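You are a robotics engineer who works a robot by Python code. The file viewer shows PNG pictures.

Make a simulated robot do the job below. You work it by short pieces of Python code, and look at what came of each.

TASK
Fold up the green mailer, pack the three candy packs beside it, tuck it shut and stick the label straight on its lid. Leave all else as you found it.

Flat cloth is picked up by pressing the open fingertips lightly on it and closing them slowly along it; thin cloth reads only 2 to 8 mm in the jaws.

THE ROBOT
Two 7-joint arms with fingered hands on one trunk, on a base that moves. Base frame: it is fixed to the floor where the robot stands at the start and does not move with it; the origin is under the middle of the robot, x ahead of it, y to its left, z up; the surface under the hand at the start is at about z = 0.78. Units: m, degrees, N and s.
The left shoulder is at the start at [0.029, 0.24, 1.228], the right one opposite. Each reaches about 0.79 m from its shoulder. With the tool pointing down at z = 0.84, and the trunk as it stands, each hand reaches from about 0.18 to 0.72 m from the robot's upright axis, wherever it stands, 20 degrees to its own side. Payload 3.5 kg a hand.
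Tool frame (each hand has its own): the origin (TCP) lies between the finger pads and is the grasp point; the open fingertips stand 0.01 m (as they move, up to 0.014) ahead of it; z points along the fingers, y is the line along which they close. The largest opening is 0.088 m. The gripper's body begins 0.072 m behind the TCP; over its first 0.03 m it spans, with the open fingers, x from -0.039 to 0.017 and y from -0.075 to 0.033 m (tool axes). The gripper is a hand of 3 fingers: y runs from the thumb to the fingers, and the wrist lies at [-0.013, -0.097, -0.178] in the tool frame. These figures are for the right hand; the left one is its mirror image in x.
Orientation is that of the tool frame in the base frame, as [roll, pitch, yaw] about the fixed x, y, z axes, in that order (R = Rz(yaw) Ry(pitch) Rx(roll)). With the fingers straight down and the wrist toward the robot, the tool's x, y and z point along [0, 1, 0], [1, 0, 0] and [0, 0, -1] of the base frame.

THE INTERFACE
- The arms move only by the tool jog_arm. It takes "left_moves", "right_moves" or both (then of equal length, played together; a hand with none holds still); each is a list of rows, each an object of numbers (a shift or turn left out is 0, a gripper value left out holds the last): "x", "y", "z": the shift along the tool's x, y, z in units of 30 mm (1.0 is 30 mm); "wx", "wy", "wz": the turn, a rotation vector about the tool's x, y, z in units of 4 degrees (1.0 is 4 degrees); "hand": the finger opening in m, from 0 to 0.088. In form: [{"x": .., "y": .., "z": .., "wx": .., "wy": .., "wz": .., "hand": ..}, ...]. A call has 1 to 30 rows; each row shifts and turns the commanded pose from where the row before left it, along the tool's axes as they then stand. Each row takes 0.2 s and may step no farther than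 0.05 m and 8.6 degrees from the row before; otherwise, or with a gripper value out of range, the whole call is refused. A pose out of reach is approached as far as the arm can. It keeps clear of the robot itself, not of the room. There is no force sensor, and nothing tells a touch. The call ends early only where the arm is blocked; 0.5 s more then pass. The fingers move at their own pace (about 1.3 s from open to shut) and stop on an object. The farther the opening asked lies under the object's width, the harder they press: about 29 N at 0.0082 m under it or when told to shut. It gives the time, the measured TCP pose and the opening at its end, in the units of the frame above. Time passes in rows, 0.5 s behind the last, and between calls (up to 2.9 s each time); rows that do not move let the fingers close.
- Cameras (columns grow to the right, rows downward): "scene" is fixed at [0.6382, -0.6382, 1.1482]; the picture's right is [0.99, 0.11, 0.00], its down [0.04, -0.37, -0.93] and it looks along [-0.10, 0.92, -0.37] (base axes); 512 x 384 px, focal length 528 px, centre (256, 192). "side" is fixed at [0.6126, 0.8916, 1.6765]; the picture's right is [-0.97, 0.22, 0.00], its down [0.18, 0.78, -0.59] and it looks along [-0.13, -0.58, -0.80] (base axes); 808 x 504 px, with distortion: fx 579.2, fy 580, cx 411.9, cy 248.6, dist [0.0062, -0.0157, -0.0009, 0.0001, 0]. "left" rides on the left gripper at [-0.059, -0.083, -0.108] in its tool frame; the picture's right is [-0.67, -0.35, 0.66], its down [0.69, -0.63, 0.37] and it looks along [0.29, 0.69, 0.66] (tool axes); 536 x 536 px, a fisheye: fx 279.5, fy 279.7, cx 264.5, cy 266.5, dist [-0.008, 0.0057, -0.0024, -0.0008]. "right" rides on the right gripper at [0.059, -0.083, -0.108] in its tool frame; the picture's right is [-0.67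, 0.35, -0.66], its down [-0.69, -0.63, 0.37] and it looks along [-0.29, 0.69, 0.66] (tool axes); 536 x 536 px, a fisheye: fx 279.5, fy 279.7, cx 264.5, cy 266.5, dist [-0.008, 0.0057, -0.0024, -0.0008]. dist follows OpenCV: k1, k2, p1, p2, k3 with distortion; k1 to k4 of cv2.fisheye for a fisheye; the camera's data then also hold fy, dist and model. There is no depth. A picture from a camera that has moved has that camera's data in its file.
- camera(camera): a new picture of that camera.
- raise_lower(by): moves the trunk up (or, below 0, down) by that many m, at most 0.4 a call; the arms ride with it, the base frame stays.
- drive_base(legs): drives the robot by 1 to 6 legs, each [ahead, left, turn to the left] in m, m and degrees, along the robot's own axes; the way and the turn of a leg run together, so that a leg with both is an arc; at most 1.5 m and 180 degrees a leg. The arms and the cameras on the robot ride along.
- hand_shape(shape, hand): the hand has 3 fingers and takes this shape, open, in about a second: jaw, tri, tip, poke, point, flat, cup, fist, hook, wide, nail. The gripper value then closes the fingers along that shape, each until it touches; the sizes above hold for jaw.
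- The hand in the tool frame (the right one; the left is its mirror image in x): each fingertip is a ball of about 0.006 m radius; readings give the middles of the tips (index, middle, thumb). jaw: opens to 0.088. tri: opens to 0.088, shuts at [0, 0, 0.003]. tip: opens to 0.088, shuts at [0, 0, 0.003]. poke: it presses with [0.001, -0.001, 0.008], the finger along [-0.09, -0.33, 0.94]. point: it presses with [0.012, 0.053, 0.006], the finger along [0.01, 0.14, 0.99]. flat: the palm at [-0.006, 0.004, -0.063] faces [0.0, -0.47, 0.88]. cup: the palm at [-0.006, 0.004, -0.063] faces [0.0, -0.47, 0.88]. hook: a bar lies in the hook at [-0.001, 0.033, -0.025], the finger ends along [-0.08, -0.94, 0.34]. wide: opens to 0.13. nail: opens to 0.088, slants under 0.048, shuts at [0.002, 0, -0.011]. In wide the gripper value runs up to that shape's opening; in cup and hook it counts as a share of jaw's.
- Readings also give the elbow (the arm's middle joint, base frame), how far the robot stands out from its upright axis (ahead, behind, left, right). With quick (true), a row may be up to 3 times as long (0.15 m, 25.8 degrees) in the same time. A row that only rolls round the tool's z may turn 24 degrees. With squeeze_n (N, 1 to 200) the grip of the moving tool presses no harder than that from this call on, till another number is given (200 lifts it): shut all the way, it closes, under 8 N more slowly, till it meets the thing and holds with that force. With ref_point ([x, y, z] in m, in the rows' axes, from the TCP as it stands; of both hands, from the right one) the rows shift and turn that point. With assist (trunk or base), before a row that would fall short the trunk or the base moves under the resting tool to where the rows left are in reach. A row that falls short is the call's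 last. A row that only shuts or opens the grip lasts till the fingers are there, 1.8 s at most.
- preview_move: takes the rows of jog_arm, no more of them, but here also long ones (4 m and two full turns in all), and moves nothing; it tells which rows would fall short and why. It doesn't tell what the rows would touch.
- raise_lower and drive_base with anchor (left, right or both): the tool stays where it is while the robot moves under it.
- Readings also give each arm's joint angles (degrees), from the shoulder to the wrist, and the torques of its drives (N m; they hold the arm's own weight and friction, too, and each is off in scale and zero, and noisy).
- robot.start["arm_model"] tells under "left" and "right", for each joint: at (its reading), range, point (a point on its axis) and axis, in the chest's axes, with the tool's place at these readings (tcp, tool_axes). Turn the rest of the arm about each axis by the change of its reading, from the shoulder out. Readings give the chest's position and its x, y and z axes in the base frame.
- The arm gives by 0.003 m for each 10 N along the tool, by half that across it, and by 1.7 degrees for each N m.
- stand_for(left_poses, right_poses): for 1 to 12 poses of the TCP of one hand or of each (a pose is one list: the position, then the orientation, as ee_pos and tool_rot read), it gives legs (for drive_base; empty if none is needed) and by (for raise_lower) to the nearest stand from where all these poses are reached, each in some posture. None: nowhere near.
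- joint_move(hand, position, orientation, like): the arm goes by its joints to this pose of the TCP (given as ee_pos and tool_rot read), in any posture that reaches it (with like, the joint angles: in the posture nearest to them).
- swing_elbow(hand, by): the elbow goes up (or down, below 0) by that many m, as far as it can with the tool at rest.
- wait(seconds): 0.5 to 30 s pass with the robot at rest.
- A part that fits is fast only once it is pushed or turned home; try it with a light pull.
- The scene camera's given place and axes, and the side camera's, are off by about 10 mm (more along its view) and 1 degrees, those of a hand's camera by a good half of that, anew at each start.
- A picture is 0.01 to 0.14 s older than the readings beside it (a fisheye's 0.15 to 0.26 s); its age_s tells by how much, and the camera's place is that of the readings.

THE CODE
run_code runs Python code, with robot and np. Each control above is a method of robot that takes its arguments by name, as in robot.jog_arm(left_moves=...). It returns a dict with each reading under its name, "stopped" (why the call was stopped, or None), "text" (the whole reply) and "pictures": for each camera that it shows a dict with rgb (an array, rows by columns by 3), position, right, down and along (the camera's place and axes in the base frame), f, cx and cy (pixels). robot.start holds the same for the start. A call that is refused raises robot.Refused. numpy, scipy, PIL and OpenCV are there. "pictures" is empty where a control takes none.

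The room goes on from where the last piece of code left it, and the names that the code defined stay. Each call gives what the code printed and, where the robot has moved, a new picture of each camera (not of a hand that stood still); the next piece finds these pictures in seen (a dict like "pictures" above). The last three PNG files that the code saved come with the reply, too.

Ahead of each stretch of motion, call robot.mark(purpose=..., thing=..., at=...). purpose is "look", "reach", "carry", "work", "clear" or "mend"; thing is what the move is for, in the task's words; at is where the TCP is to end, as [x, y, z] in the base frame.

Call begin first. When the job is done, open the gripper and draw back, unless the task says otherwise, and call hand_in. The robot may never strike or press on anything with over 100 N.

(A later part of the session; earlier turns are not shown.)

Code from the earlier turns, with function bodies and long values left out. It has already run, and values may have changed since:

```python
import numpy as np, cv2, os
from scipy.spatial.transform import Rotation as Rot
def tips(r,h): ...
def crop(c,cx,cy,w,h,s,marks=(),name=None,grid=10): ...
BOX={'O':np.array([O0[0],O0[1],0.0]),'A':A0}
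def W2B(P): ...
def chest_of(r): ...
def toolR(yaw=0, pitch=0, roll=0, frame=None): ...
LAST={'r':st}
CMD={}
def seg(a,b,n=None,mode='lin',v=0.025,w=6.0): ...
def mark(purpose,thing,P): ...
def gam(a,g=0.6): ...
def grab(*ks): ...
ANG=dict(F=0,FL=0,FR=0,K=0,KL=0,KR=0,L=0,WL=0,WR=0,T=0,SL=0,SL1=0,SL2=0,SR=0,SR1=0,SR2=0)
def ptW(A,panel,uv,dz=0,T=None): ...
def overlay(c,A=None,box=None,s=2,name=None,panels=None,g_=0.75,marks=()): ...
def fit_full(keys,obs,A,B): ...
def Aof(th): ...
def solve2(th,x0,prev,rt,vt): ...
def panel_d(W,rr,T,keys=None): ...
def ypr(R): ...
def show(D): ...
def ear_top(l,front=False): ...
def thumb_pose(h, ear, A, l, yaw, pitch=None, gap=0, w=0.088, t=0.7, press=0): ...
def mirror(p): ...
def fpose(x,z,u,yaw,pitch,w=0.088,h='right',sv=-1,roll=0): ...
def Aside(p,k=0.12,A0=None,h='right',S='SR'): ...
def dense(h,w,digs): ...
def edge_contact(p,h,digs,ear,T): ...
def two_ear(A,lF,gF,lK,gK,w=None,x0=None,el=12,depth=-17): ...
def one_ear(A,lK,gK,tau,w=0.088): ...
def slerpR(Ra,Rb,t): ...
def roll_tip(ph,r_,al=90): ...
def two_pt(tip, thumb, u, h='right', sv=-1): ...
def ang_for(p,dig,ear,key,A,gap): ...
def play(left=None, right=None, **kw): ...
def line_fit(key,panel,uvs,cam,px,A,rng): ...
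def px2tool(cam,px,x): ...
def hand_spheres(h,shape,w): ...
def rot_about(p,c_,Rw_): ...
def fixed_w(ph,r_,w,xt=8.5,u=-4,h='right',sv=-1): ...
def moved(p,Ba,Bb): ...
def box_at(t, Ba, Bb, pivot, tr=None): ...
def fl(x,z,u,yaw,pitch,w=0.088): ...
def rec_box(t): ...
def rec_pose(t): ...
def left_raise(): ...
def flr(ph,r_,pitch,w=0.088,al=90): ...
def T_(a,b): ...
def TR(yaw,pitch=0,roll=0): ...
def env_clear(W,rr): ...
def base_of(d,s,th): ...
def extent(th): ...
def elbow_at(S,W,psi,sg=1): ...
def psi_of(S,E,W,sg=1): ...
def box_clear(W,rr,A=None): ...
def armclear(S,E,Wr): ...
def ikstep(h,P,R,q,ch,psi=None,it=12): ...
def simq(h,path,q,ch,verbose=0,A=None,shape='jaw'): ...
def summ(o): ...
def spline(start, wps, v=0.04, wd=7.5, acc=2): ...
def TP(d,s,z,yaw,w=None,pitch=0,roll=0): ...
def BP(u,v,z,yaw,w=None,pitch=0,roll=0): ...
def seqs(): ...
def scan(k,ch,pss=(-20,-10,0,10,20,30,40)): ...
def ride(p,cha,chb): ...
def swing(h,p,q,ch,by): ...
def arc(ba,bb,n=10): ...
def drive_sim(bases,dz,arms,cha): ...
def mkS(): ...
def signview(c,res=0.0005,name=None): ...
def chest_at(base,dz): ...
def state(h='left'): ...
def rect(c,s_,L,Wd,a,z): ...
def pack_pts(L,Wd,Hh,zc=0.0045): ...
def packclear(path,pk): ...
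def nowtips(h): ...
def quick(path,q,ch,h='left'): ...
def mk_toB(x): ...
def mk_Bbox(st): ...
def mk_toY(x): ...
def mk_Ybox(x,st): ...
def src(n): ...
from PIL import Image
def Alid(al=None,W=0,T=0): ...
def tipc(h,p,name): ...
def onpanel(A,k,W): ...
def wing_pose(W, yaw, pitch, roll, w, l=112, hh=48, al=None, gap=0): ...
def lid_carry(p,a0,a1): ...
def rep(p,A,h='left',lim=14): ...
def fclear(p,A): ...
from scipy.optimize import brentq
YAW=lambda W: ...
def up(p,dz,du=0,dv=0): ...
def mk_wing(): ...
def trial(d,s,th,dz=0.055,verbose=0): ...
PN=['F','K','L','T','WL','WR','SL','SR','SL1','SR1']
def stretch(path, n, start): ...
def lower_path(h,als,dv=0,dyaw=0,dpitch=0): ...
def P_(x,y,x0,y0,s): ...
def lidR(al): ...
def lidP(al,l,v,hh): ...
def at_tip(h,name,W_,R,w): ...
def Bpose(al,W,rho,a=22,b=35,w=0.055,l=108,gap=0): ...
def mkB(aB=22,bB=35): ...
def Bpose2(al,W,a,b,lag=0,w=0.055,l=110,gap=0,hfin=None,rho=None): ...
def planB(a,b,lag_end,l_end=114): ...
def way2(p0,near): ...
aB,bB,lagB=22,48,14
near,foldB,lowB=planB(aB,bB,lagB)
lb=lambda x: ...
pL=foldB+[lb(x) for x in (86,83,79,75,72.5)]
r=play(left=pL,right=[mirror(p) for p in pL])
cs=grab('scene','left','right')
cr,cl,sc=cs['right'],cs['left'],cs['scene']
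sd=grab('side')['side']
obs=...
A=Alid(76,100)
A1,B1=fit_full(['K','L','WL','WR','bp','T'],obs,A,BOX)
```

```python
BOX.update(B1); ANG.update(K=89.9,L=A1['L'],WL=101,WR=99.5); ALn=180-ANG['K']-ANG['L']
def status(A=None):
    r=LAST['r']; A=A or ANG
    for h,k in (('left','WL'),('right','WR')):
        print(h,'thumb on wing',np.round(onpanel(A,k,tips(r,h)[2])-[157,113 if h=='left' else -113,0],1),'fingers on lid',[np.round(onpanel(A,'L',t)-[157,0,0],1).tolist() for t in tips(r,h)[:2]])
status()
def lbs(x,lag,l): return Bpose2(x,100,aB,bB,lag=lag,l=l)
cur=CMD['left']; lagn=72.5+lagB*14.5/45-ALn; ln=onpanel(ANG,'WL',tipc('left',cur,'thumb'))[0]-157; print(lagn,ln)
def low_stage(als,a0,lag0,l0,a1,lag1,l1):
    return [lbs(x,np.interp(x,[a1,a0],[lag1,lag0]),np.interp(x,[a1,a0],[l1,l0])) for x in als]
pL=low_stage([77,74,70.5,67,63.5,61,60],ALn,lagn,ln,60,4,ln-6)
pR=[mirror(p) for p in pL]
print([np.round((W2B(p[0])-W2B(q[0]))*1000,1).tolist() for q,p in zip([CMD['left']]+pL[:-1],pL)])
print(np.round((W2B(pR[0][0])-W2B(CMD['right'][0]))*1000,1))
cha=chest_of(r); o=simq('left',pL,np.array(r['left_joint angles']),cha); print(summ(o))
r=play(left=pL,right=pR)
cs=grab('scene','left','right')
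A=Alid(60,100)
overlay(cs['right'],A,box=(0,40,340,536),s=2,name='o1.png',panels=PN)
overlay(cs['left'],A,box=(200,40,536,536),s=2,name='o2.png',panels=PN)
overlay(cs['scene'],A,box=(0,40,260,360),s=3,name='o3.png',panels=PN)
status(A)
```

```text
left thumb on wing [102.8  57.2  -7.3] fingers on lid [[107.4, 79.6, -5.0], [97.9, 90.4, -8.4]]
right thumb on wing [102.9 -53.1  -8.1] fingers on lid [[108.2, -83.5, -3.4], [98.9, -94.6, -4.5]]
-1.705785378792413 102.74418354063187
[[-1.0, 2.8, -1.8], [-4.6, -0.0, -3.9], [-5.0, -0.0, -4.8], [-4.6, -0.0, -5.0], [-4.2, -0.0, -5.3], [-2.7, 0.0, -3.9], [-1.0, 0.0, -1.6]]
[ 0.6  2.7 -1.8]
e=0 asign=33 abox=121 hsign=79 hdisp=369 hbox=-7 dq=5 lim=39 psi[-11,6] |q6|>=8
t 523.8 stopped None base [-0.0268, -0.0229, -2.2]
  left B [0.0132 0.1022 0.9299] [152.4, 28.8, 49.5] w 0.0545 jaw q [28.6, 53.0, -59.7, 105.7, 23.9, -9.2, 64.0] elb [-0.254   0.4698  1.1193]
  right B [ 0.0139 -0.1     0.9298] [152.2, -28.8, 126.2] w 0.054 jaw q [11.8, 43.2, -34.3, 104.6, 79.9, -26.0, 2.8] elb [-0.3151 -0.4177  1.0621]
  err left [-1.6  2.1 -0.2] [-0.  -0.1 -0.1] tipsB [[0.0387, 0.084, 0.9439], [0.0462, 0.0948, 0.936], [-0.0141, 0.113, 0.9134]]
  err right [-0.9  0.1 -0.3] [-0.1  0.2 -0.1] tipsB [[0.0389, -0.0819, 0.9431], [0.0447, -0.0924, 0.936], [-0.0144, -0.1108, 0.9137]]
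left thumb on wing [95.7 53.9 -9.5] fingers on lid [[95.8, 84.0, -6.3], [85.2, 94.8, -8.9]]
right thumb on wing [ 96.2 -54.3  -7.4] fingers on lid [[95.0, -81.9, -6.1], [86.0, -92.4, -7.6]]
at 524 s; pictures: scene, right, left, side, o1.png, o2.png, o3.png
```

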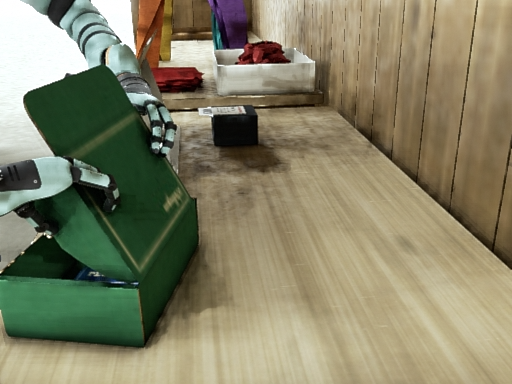

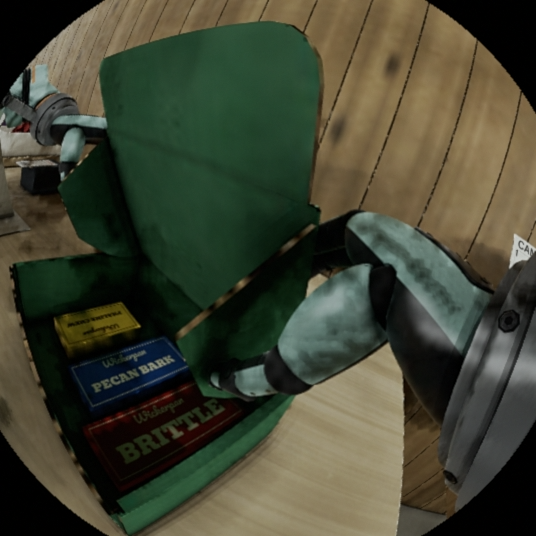

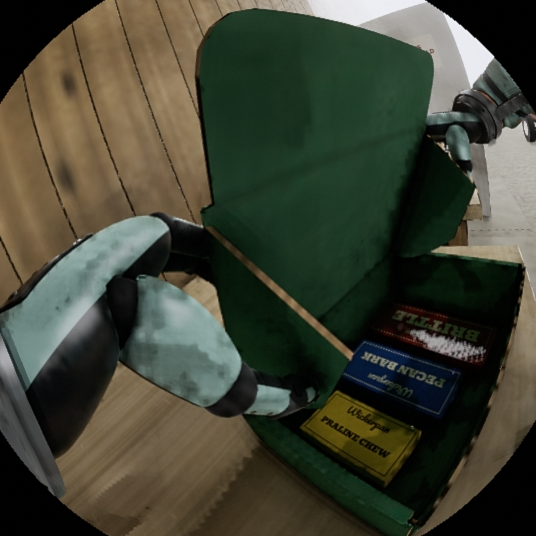

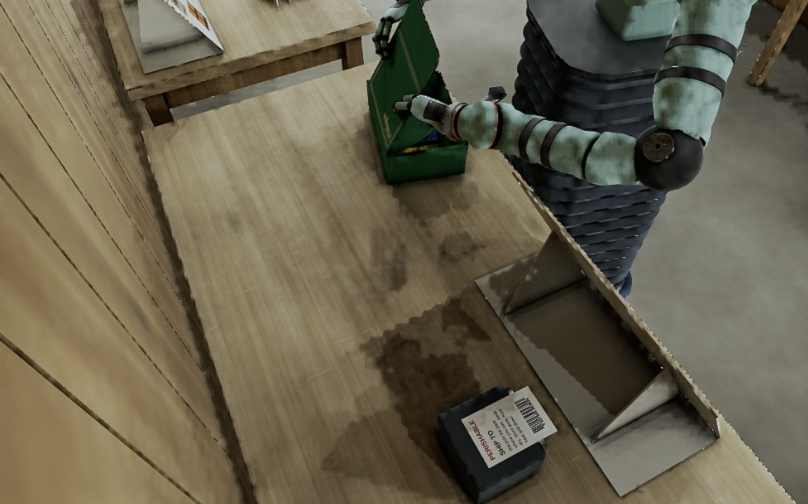

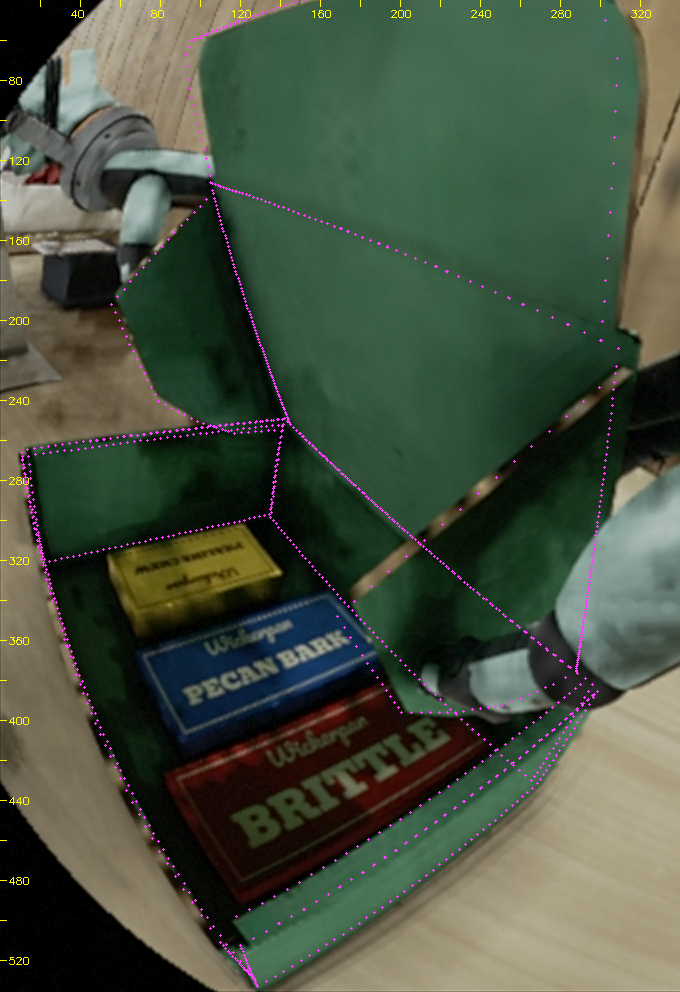

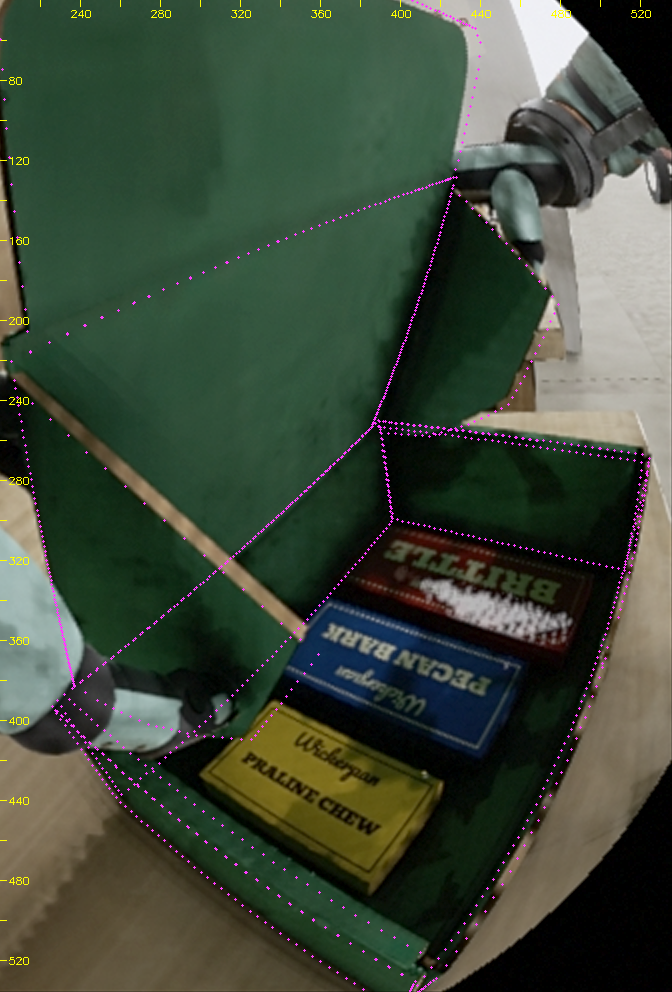

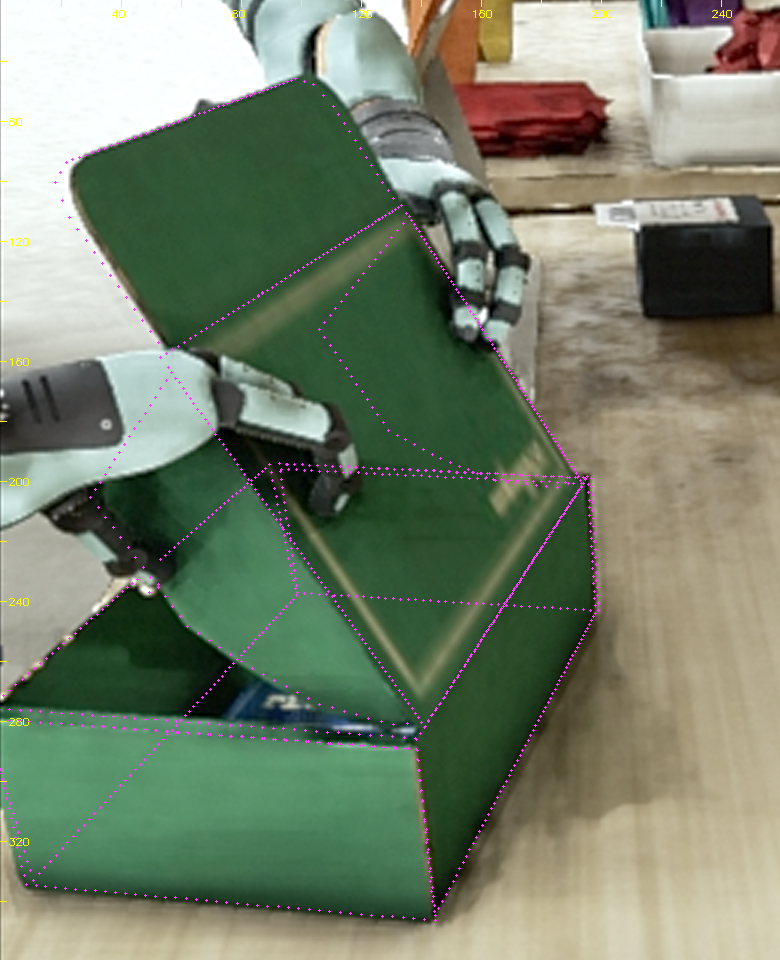

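```python
pL=low_stage([58.5,55.5,52,48.5,45.5,43,42],60,4,ln-6,42,6,ln-4)
pR=[up(mirror(p),0,0,-0.001) for p in pL]
cha=chest_of(r); o=simq('left',pL,np.array(r['left_joint angles']),cha); print(summ(o))
r=play(left=pL,right=pR)
cs=grab('scene','left','right')
A=Alid(43,101)
overlay(cs['right'],A,box=(0,40,340,536),s=2,name='o1.png',panels=PN)
overlay(cs['left'],A,box=(200,40,536,536),s=2,name='o2.png',panels=PN)
overlay(cs['scene'],A,box=(0,70,260,360),s=3,name='o3.png',panels=PN)
status(A)
```

```text
e=0 asign=37 abox=135 hsign=70 hdisp=360 hbox=-7 dq=4 lim=39 psi[-26,-12] |q6|>=1
t 525.7 stopped None base [-0.0268, -0.0229, -2.2]
  left B [-0.0068  0.1019  0.9071] [139.2, 18.1, 44.2] w 0.0551 jaw q [11.4, 43.8, -47.1, 102.9, 5.4, 1.8, 48.8] elb [-0.3268  0.4412  1.0585]
  right B [-0.0061 -0.1008  0.9082] [139.1, -18.3, 131.5] w 0.054 jaw q [0.9, 35.4, -29.1, 102.2, 106.2, -19.2, -50.1] elb [-0.3694 -0.3902  1.0276]
  err left [-1.8  1.8  0.4] [-0. -0.  0.] tipsB [[0.0138, 0.0832, 0.9259], [0.0232, 0.0945, 0.9222], [-0.0303, 0.1133, 0.8834]]
  err right [-1.1  0.4  1.5] [-0.1  0.3 -0. ] tipsB [[0.0143, -0.0827, 0.9279], [0.0218, -0.0932, 0.9227], [-0.0283, -0.1117, 0.8841]]
left thumb on wing [ 99.   56.1 -11.2] fingers on lid [[95.7, 83.2, -3.9], [86.3, 94.5, -7.6]]
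right thumb on wing [ 98.  -54.6  -9.3] fingers on lid [[96.7, -82.7, -5.7], [87.6, -93.2, -7.0]]
at 526 s; pictures: scene, right, left, side, o1.png, o2.png, o3.png
```

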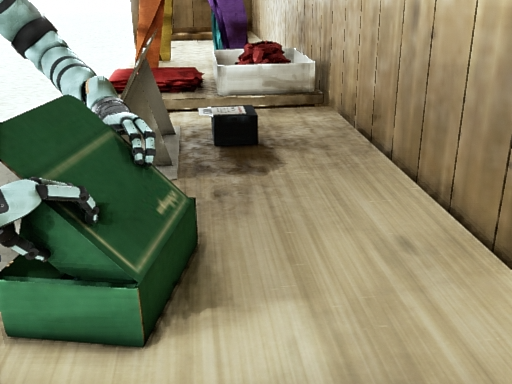

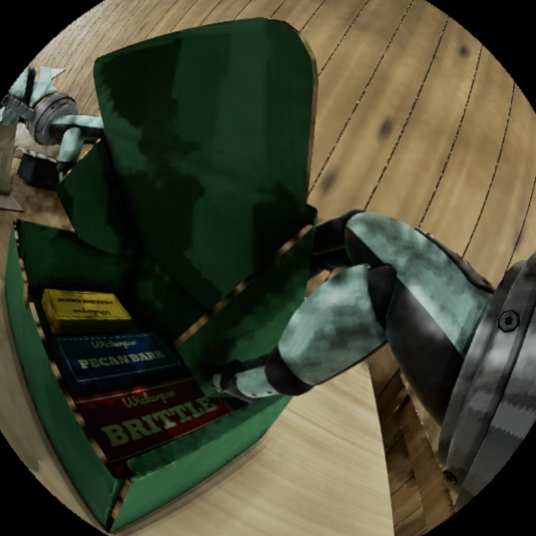

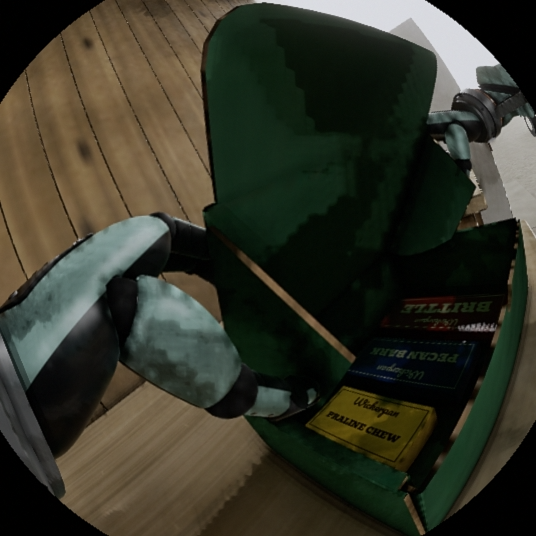

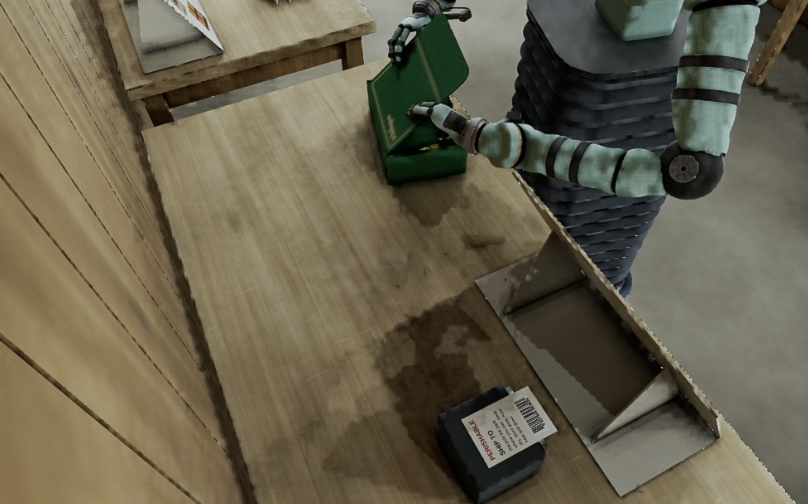

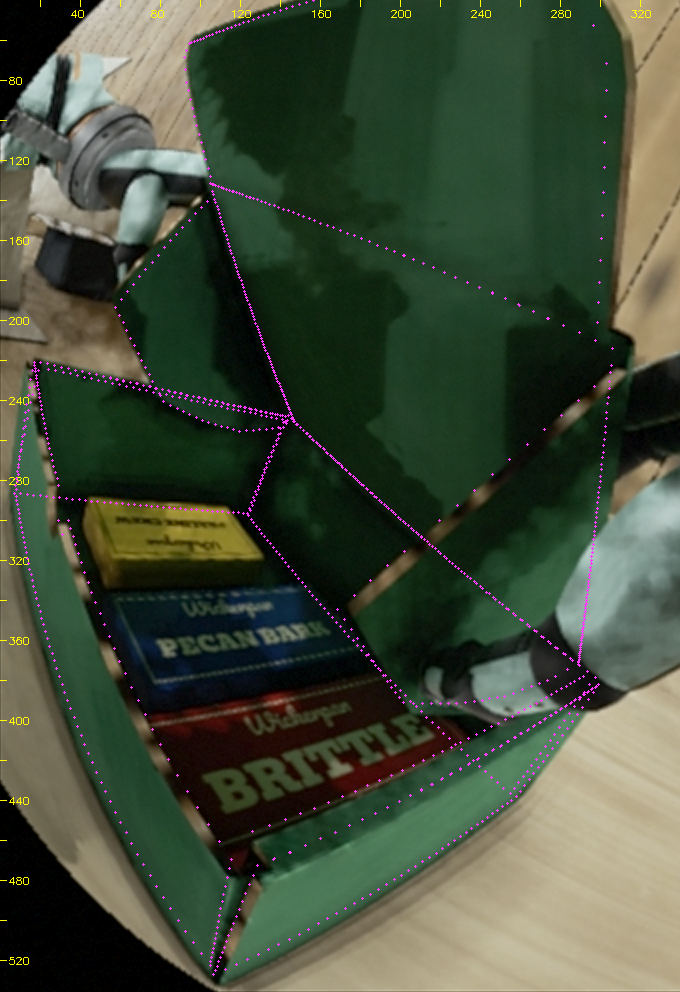

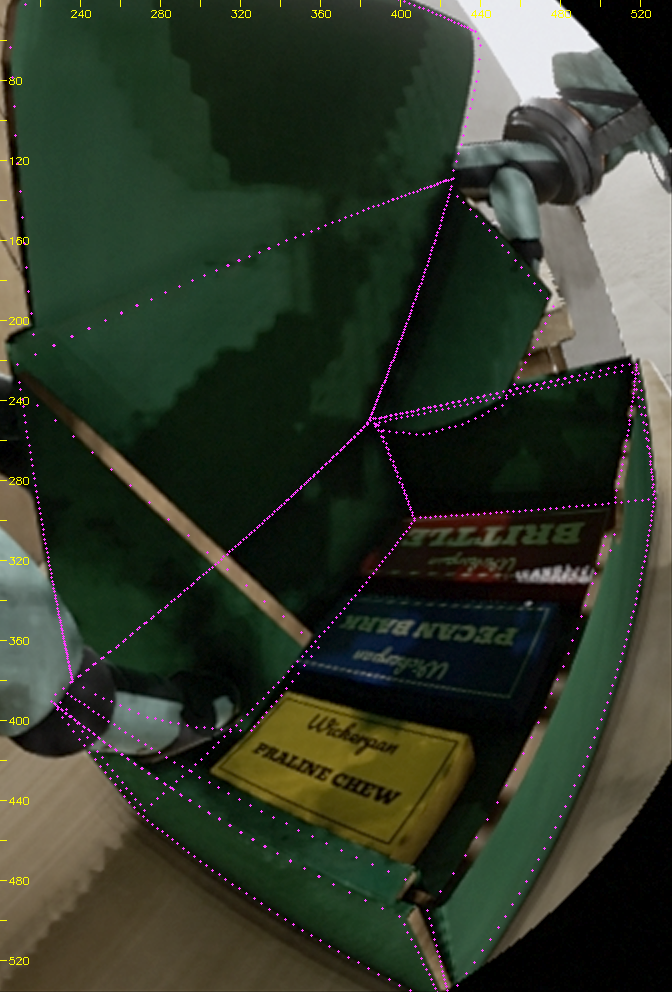

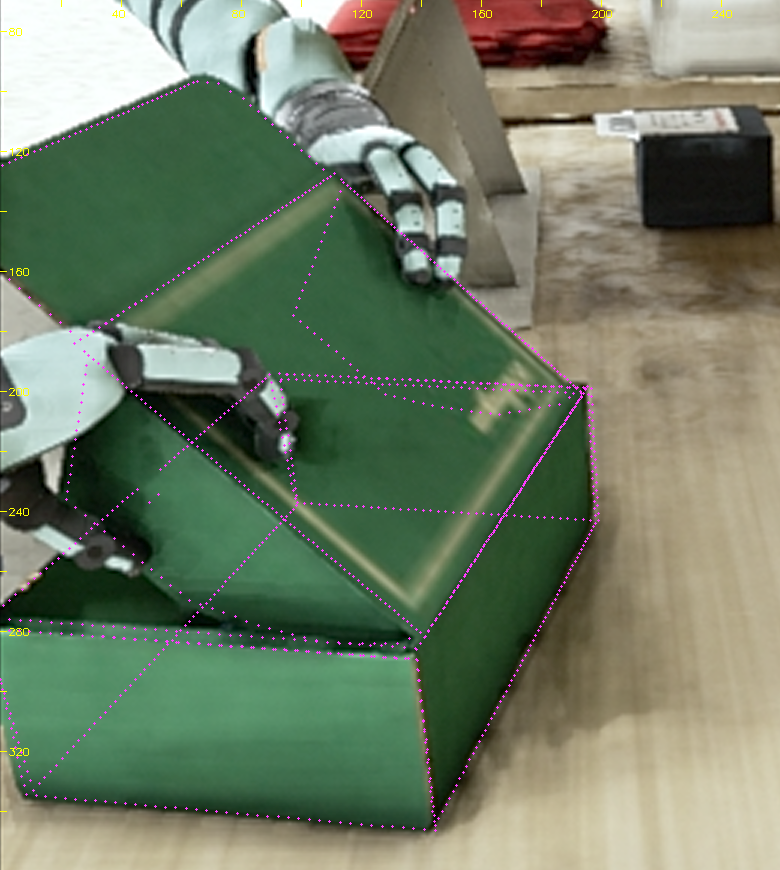

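```python
cr,cl,sc=cs['right'],cs['left'],cs['scene']
obs=[(sc,'B',(81,-125),P_(433,827,0,70,3)),(sc,'B',(81,125),P_(596,520,0,70,3)),(sc,'B',(-81,-125),P_(27,796,0,70,3)),(sc,'K',(157,-122),P_(417,652,0,70,3)),(sc,'K',(157,122),P_(588,385,0,70,3)),
(sc,'T',(380,104),P_(207,75,0,70,3)),(sc,'L',(315,113),P_(338,174,0,70,3)),
(cr,'WR',(286,-180),P_(353,610,0,40,2)),(cr,'WL',(286,180),P_(116,298,0,40,2)),(cr,'L',(315,-113),P_(632,338,0,40,2)),(cr,'SR',(-82,-199),P_(258,880,0,40,2)),
(cl,'WL',(286,180),P_(310,640,200,40,2)),(cl,'WR',(286,-180),P_(548,290,200,40,2)),(cl,'L',(315,113),P_(8,342,200,40,2)),(cl,'SL',(-82,199),P_(412,908,200,40,2))]
A1,B1=fit_full(['K','L','WL','WR','T'],obs,Alid(43,101),BOX)
print('alpha',180-A1['K']-A1['L'],np.round(W2B(B1['O'])*1000,1),B1['A']-BOX['A'])
```

```text
{'K': 90.465, 'L': 44.696, 'WL': 97.574, 'WR': 98.603, 'T': 4.209} [ 0.3579 -0.1366  0.    ] -2.1 [-1.4  1.7 -1.   0.4 -1.2  0.5 -2.2 -0.3 -2.   0.7  2.5  1.7 -1.3 -2.3  1.9 -1.3 -0.4 -0.8 -0.3  0.2  0.8 -2.8 -0.7 -0.6  2.1  2.3  2.4  1.   0.1
  1.3]
alpha 44.83843429289396 [-1.1 -1.6  0. ] 0.16957277643845936
at 526 s; pictures: none, as the robot has not moved
```

```python
BOX['O']=(BOX['O']+B1['O'])/2; BOX['A']=(BOX['A']+B1['A'])/2; ANG.update(K=90.1,WL=99,WR=99); ANG['L']=180-ANG['K']-43.5; status()
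r=LAST['r']; cha=chest_of(r); qL=np.array(r['left_joint angles']); qR=np.array(r['right_joint angles'])
ixc=tipc('left',CMD['left'],'index'); print('cmd index',np.round(onpanel(ANG,'L',ixc)-[157,0,0],1))
def Cpose(a,b,lag,w,ix=None): return at_tip('left','index',ixc if ix is None else ix,lidR(43.5+lag)@toolR(-a,0,-(90-b)),w)
for a,b,lag in ((14,48,7),(14,48,10),(13,42,8),(15,42,8)):
    p=Cpose(a,b,lag,0.088); A=Alid(43.5,88); n,Cn,rr=hand_spheres('left','jaw',0.088)
    print(a,b,lag,np.round(onpanel(A,'L',tipc('left',p,'thumb'))-[157,0,0],1),rep(p,A,lim=16),'|',summ(simq('left',seg(CMD['left'],p,n=4),qL,cha)))
    for w in (0.08,0.076,0.072):
        p2=[p[0]+(lidP(43.5,0,0,-1)-lidP(43.5,0,0,0))*3,p[1],w]
        # lid follows the index
        f=lambda al: onpanel(Alid(al),'L',tipc('left',p2,'index'))[2]-onpanel(ANG,'L',ixc)[2]; al=brentq(f,30,55)
        print('     ',w,round(al,1),rep(p2,Alid(al,88),lim=12),' flap100:',rep(p2,Alid(al,88,100),lim=25).count('-T'))
```

```text
left thumb on wing [ 97.7  56.5 -10.1] fingers on lid [[95.0, 84.0, -3.7], [85.6, 95.3, -7.5]]
right thumb on wing [ 97.  -55.4  -6.6] fingers on lid [[96.2, -81.9, -5.3], [87.2, -92.4, -6.7]]
cmd index [94.8 83.7 -5.4]
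14 48 7 [103.8 111.9  89.3]  thumb1-WL:4 thumb0-SL:8 thumb0-SL1:3 thumb0-SL2:3 index0-L:-2 index2-T:13 index2-WL:-2 middle0-L:0 middle1-WL:5 palm-L:13 palm-WL:11 | e=0 asign=51 abox=116 hsign=71 hdisp=362 hbox=-0 dq=2 lim=42 psi[-37,-29] |q6|>=2
      0.08 43.0  thumb0-WL:0 thumb0-SL:11 thumb0-SL1:7 thumb0-SL2:7 index0-L:-2 index2-WL:1 middle0-L:0 middle1-WL:7 palm-L:11 palm-WL:11  flap100: 3
      0.076 41.9  thumb0-WL:-3 thumb0-SL1:8 thumb0-SL2:8 index0-L:-2 index2-WL:3 middle0-L:-0 middle1-WL:7 palm-L:11 palm-WL:11  flap100: 3
      0.072 40.8  thumb0-WL:-6 thumb0-SL1:9 thumb0-SL2:9 index0-L:-2 index2-WL:5 middle0-L:-0 middle1-WL:8 palm-L:11 palm-WL:11  flap100: 3
14 48 10 [108.7 111.9  88.7]  thumb1-WL:3 thumb0-SL:10 thumb0-SL1:6 thumb0-SL2:6 index0-L:-2 index2-T:13 index2-WL:0 middle0-L:-0 middle1-WL:6 palm-L:12 palm-T:16 palm-WL:11 | e=0 asign=51 abox=116 hsign=71 hdisp=363 hbox=-0 dq=2 lim=40 psi[-35,-28] |q6|>=0
      0.08 43.0  thumb0-WL:-1 thumb0-SL1:10 thumb0-SL2:10 index0-L:-2 index2-WL:3 middle0-L:-0 middle1-WL:7 palm-L:11 palm-WL:11  flap100: 3
      0.076 41.9  thumb0-WL:-4 thumb0-SL1:11 thumb0-SL2:11 index0-L:-2 index2-WL:5 middle0-L:-1 middle1-WL:8 palm-L:11 palm-WL:11  flap100: 3
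      0.072 40.8  thumb0-WL:-7 index0-L:-2 index2-WL:7 middle0-L:-1 middle1-WL:8 palm-L:11 palm-WL:11  flap100: 3
13 42 8 [105.1 110.   89.7]  thumb1-WL:4 thumb0-SL:10 thumb0-SL1:4 thumb0-SL2:4 index0-L:-2 index2-WL:0 middle0-L:-1 middle1-WL:5 palm-WL:15 | e=0 asign=47 abox=119 hsign=64 hdisp=356 hbox=-0 dq=2 lim=43 psi[-31,-27] |q6|>=4
      0.08 43.0  thumb0-WL:0 thumb0-SL1:8 thumb0-SL2:8 index0-L:-2 index2-WL:3 middle0-L:-1 middle1-WL:6  flap100: 3
      0.076 41.9  thumb0-WL:-3 thumb0-SL1:10 thumb0-SL2:10 index0-L:-2 index2-WL:4 middle0-L:-1 middle1-WL:7  flap100: 3
      0.072 40.8  thumb0-WL:-6 thumb0-SL1:11 thumb0-SL2:11 index0-L:-2 index2-WL:6 middle0-L:-1 middle1-WL:7  flap100: 3
15 42 8 [104.9 113.3  88.7]  thumb1-WL:6 thumb0-SL:7 thumb0-SL1:3 thumb0-SL2:3 index0-L:-2 index2-WL:1 middle0-L:-0 middle1-WL:6 | e=0 asign=45 abox=119 hsign=61 hdisp=352 hbox=-0 dq=2 lim=43 psi[-28,-27] |q6|>=4
      0.08 43.0  thumb0-WL:1 thumb0-SL:11 thumb0-SL1:7 thumb0-SL2:7 index0-L:-2 index2-WL:4 middle0-L:-0 middle1-WL:7  flap100: 3
      0.076 41.9  thumb0-WL:-2 thumb0-SL1:9 thumb0-SL2:9 index0-L:-2 index2-WL:6 middle0-L:-1 middle1-WL:7  flap100: 3
      0.072 40.8  thumb0-WL:-5 thumb0-SL1:10 thumb0-SL2:10 index0-L:-2 index2-WL:7 middle0-L:-1 middle1-WL:8  flap100: 3
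at 526 s; pictures: none, as the robot has not moved
```

```python
ixl=onpanel(ANG,'L',ixc)-[157,0,0]
def Cp(a,b,lag,w,v,l=97,hh=None): return Cpose(a,b,lag,w,lidP(43.5,l,v,ixl[2] if hh is None else hh))
for a,b,lag,v in ((8,42,9,94),(8,42,9,90),(6,42,9,97),(8,36,9,93),(10,36,9,90),(9,40,10,91)):
    p=Cp(a,b,lag,0.088,v); A=Alid(43.5,88)
    print(a,b,lag,v,np.round(onpanel(A,'L',tipc('left',p,'thumb'))-[157,0,0],1),rep(p,A,lim=16),'|',summ(simq('left',seg(CMD['left'],p,n=4),qL,cha)))
    for w in (0.08,0.076):
        p2=[p[0]+(lidP(43.5,0,0,-1)-lidP(43.5,0,0,0))*1,p[1],w]
        f=lambda al: onpanel(Alid(al),'L',tipc('left',p2,'index'))[2]-onpanel(ANG,'L',ixc)[2]; al=brentq(f,30,55)
        print('     ',w,round(al,1),rep(p2,Alid(al,88),lim=12),' flap100:',[x for x in rep(p2,Alid(al,88,100),lim=25).split() if '-T' in x])
```

```text
8 42 9 94 [109.2 111.8  91.4]  thumb1-WL:8 thumb0-SL:9 thumb0-SL1:5 thumb0-SL2:5 index0-L:-2 index1-WL:-1 middle0-L:-1 middle0-WL:2 | e=0 asign=49 abox=120 hsign=63 hdisp=357 hbox=-0 dq=3 lim=43 psi[-36,-29] |q6|>=4
      0.08 41.8  thumb0-WL:3 thumb0-SL:12 thumb0-SL1:7 thumb0-SL2:7 index0-L:-2 index1-WL:2 middle0-L:-2 middle0-WL:2  flap100: ['thumb1-T:23', 'index2-T:24']
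      0.076 40.7  thumb0-WL:-0 thumb0-SL1:9 thumb0-SL2:9 index0-L:-2 index1-WL:3 middle0-L:-2 middle0-WL:2  flap100: ['thumb1-T:21', 'index2-T:24']
8 42 9 90 [109.2 107.8  91.4]  thumb1-WL:5 thumb0-SL:12 thumb0-SL1:7 thumb0-SL2:7 index0-L:-2 index1-WL:-0 middle0-L:-1 middle1-WL:2 | e=0 asign=49 abox=119 hsign=67 hdisp=359 hbox=-0 dq=3 lim=43 psi[-37,-29] |q6|>=4
      0.08 41.8  thumb1-WL:1 thumb0-SL1:10 thumb0-SL2:10 index0-L:-2 index1-WL:2 middle0-L:-2 middle0-WL:3  flap100: ['thumb1-T:20', 'index2-T:21', 'palm-T:24']
      0.076 40.7  thumb0-WL:-2 thumb0-SL1:11 thumb0-SL2:11 index0-L:-2 index1-WL:3 middle0-L:-2 middle0-WL:3  flap100: ['thumb1-T:18', 'index2-T:21', 'palm-T:24']
6 42 9 97 [109.3 111.4  91.9]  thumb1-WL:9 thumb0-SL:9 thumb0-SL1:4 thumb0-SL2:4 index0-L:-2 index1-WL:-1 middle0-L:-2 middle0-WL:0 | e=0 asign=49 abox=121 hsign=64 hdisp=358 hbox=-0 dq=3 lim=43 psi[-38,-29] |q6|>=4
      0.08 41.8  thumb0-WL:4 thumb0-SL:12 thumb0-SL1:7 thumb0-SL2:7 index0-L:-2 index1-WL:0 middle0-L:-2 middle0-WL:0  flap100: ['thumb1-T:23']
      0.076 40.7  thumb0-WL:1 thumb0-SL1:8 thumb0-SL2:8 index0-L:-2 index1-WL:1 middle0-L:-2 middle0-WL:0  flap100: ['thumb1-T:22']
8 36 9 93 [108.8 110.5  91.5]  thumb1-WL:8 thumb0-SL:10 thumb0-SL1:5 thumb0-SL2:5 index0-L:-2 index1-WL:-0 middle0-L:-2 middle0-WL:2 | e=0 asign=40 abox=122 hsign=52 hdisp=344 hbox=-0 dq=5 lim=44 psi[-29,-27] |q6|>=6
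      0.08 41.8  thumb0-WL:3 thumb0-SL1:8 thumb0-SL2:8 index0-L:-2 index1-WL:1 middle0-L:-2 middle0-WL:2  flap100: []
      0.076 40.7  thumb0-WL:-0 thumb0-SL1:9 thumb0-SL2:9 index0-L:-2 index1-WL:2 middle0-L:-2 middle0-WL:2  flap100: ['thumb1-T:24']
10 36 9 90 [108.7 110.9  90.8]  thumb1-WL:8 thumb0-SL:10 thumb0-SL1:5 thumb0-SL2:5 index0-L:-2 index1-WL:0 middle0-L:-1 middle1-WL:3 | e=0 asign=38 abox=122 hsign=52 hdisp=342 hbox=-0 dq=4 lim=44 psi[-27,-26] |q6|>=6
      0.08 41.8  thumb0-WL:2 thumb0-SL1:8 thumb0-SL2:8 index0-L:-2 index1-WL:2 middle0-L:-2 middle1-WL:4  flap100: []
      0.076 40.7  thumb0-WL:-1 thumb0-SL1:9 thumb0-SL2:9 index0-L:-2 index1-WL:4 middle0-L:-2 middle0-WL:4  flap100: ['thumb1-T:23']
9 40 10 91 [110.7 110.4  90.9]  thumb1-WL:7 thumb0-SL:11 thumb0-SL1:6 thumb0-SL2:6 index0-L:-2 index1-WL:0 middle0-L:-2 middle1-WL:3 | e=0 asign=47 abox=120 hsign=60 hdisp=354 hbox=-0 dq=3 lim=43 psi[-32,-28] |q6|>=4
      0.08 41.8  thumb0-WL:2 thumb0-SL1:9 thumb0-SL2:9 index0-L:-2 index1-WL:2 middle0-L:-2 middle0-WL:3  flap100: ['thumb1-T:22', 'index2-T:24']
      0.076 40.7  thumb0-WL:-1 thumb0-SL1:10 thumb0-SL2:10 index0-L:-2 index1-WL:4 middle0-L:-2 middle0-WL:3  flap100: ['thumb1-T:20', 'index2-T:25']
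at 526 s; pictures: none, as the robot has not moved
```

```python
from scipy.spatial.transform import Slerp
pC=Cp(8,42,9,0.088,89.5)
sl=Slerp([0,1],Rot.from_matrix([CMD['left'][1],pC[1]])); ix1=tipc('left',pC,'index')
pL=[at_tip('left','index',ixc+(ix1-ixc)*t,sl(t**1.5).as_matrix(),0.055+0.033*t) for t in (0.15,0.36,0.58,0.8,1.0)]
print([np.round(onpanel(ANG,'L',tipc('left',p,'thumb'))-[157,0,0],1).tolist() for p in pL])
mark('reach','green mailer lid',pC[0])
r=play(left=pL,squeeze_n=12)
cs=grab('scene','left','right')
A=Alid(43.5,88); A['WR']=99
overlay(cs['right'],A,box=(20,100,200,300),s=5,name='o1.png',panels=PN,marks=list(tips(r,'left')))
overlay(cs['left'],A,box=(180,200,480,520),s=3,name='o2.png',panels=PN,marks=list(tips(r,'left')))
status(A); print(np.round(onpanel(A,'L',tips(r,'left')[2])-[157,0,0],1))
```

```text
[[97.6, 114.4, 59.9], [99.5, 115.2, 67.3], [102.1, 114.3, 75.6], [105.5, 111.5, 83.9], [109.2, 107.3, 91.4]]
t 527.1 stopped None base [-0.0268, -0.0229, -2.2]
  left B [-0.023   0.1026  0.8979] [134.8, 32.4, 49.6] w 0.0835 jaw q [1.9, 36.8, -40.5, 100.6, 7.2, 8.4, 48.9] elb [-0.3693  0.4205  1.0301]
  right B [-0.0062 -0.1004  0.908 ] [139.3, -18.3, 131.3] w 0.0543 jaw q [0.9, 35.4, -29.1, 102.2, 106.1, -19.2, -50.0] elb [-0.3695 -0.3888  1.0276]
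  err left [-0.7  1.5  0.5] [ 0.1 -0.  -0.3] tipsB [[0.015, 0.0914, 0.9307], [0.023, 0.0985, 0.9208], [-0.0625, 0.1095, 0.8673]]
left thumb on wing [110.5  91.6   6.7] fingers on lid [[97.9, 91.4, -7.5], [85.3, 98.5, -5.9]]
right thumb on wing [ 97.4 -55.8  -7.1] fingers on lid [[96.3, -83.3, -4.2], [87.3, -91.9, -5.9]]
[110.5 109.5  91.8]
at 527 s; pictures: scene, left, side, o1.png, o2.png
```

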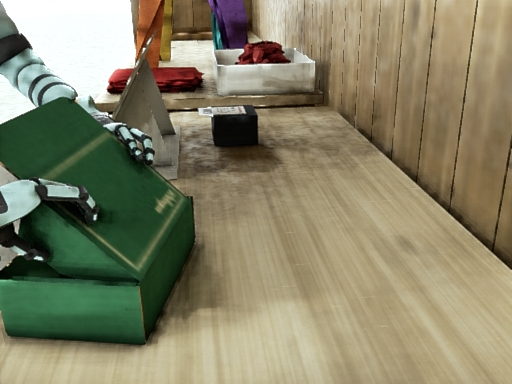

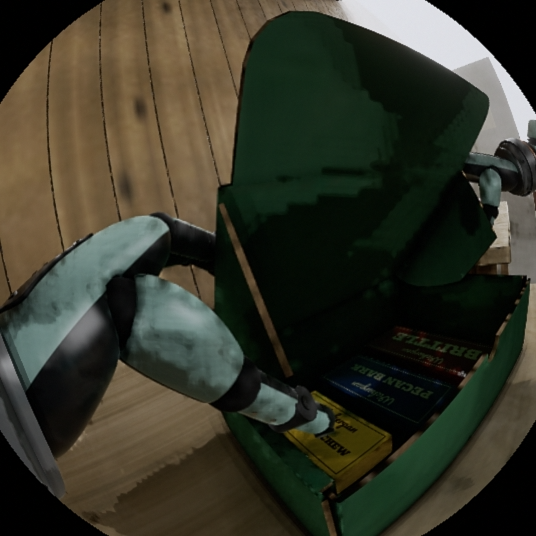

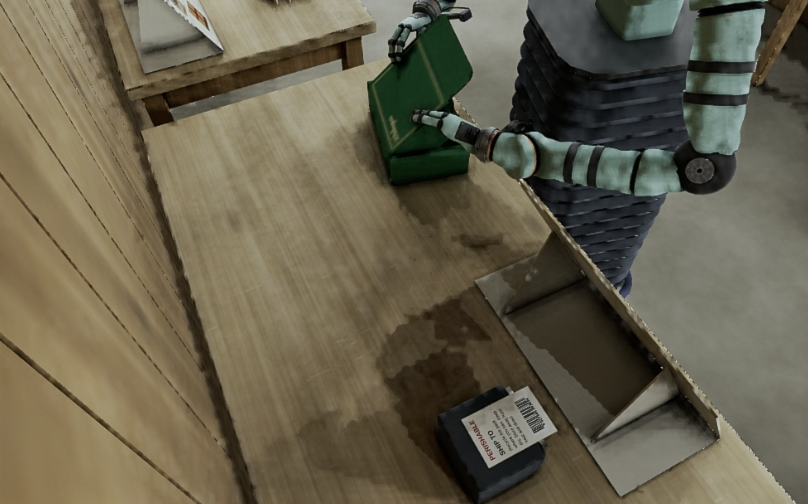

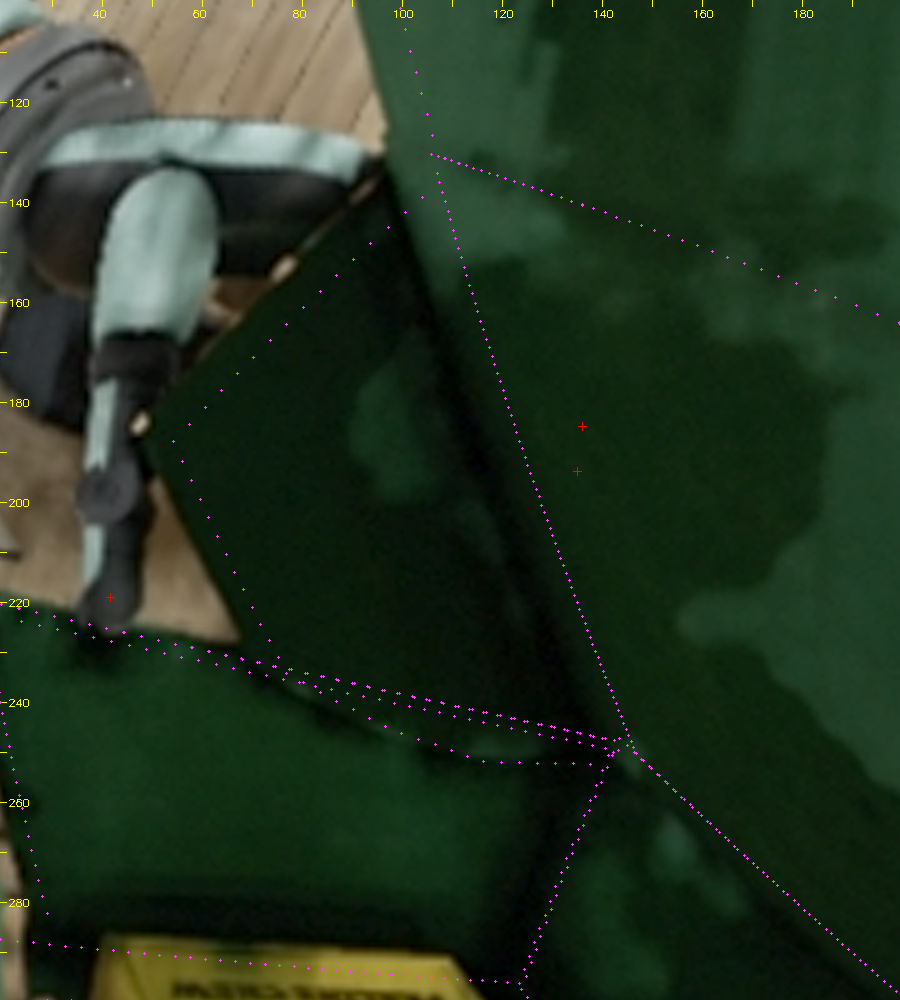

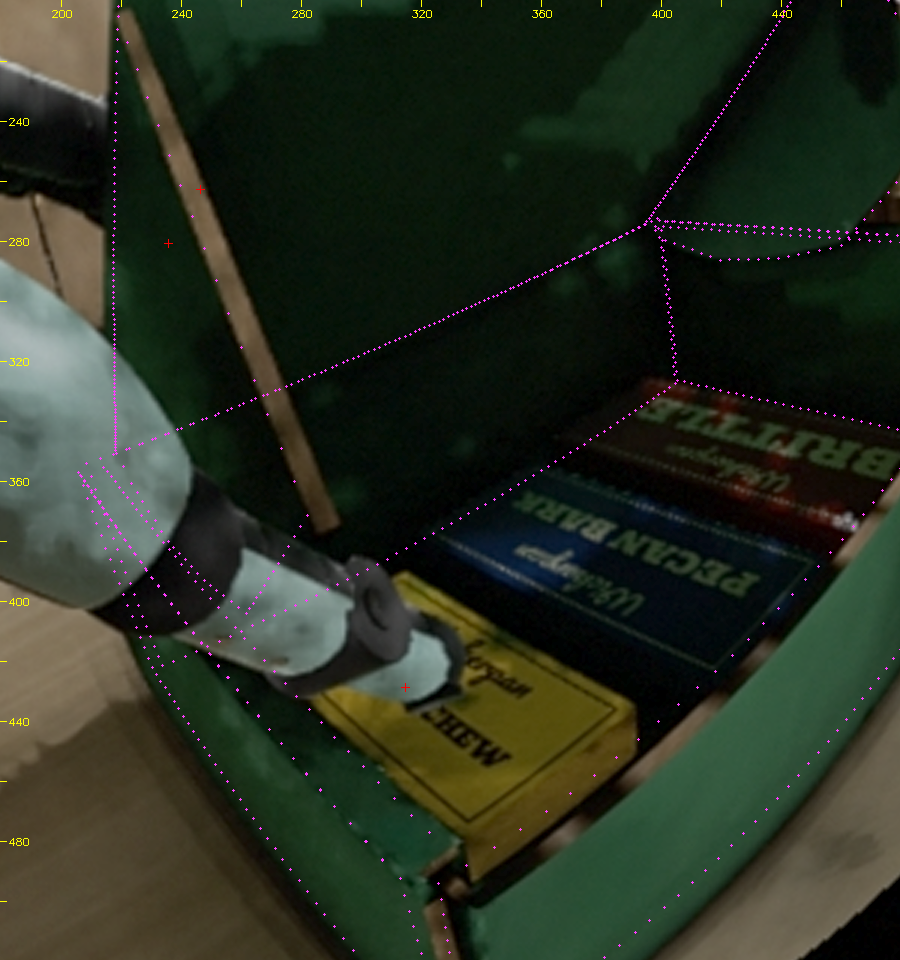

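```python
cr,cl,sc=cs['right'],cs['left'],cs['scene']
overlay(cr,A,box=(0,40,340,536),s=2,name='o1.png',panels=[])
overlay(cl,A,box=(200,0,536,536),s=2,name='o2.png',panels=[],g_=0.6)
overlay(sc,A,box=(0,70,260,360),s=3,name='o3.png',panels=PN)
```

```text
at 527 s; pictures: o1.png, o2.png, o3.png
```

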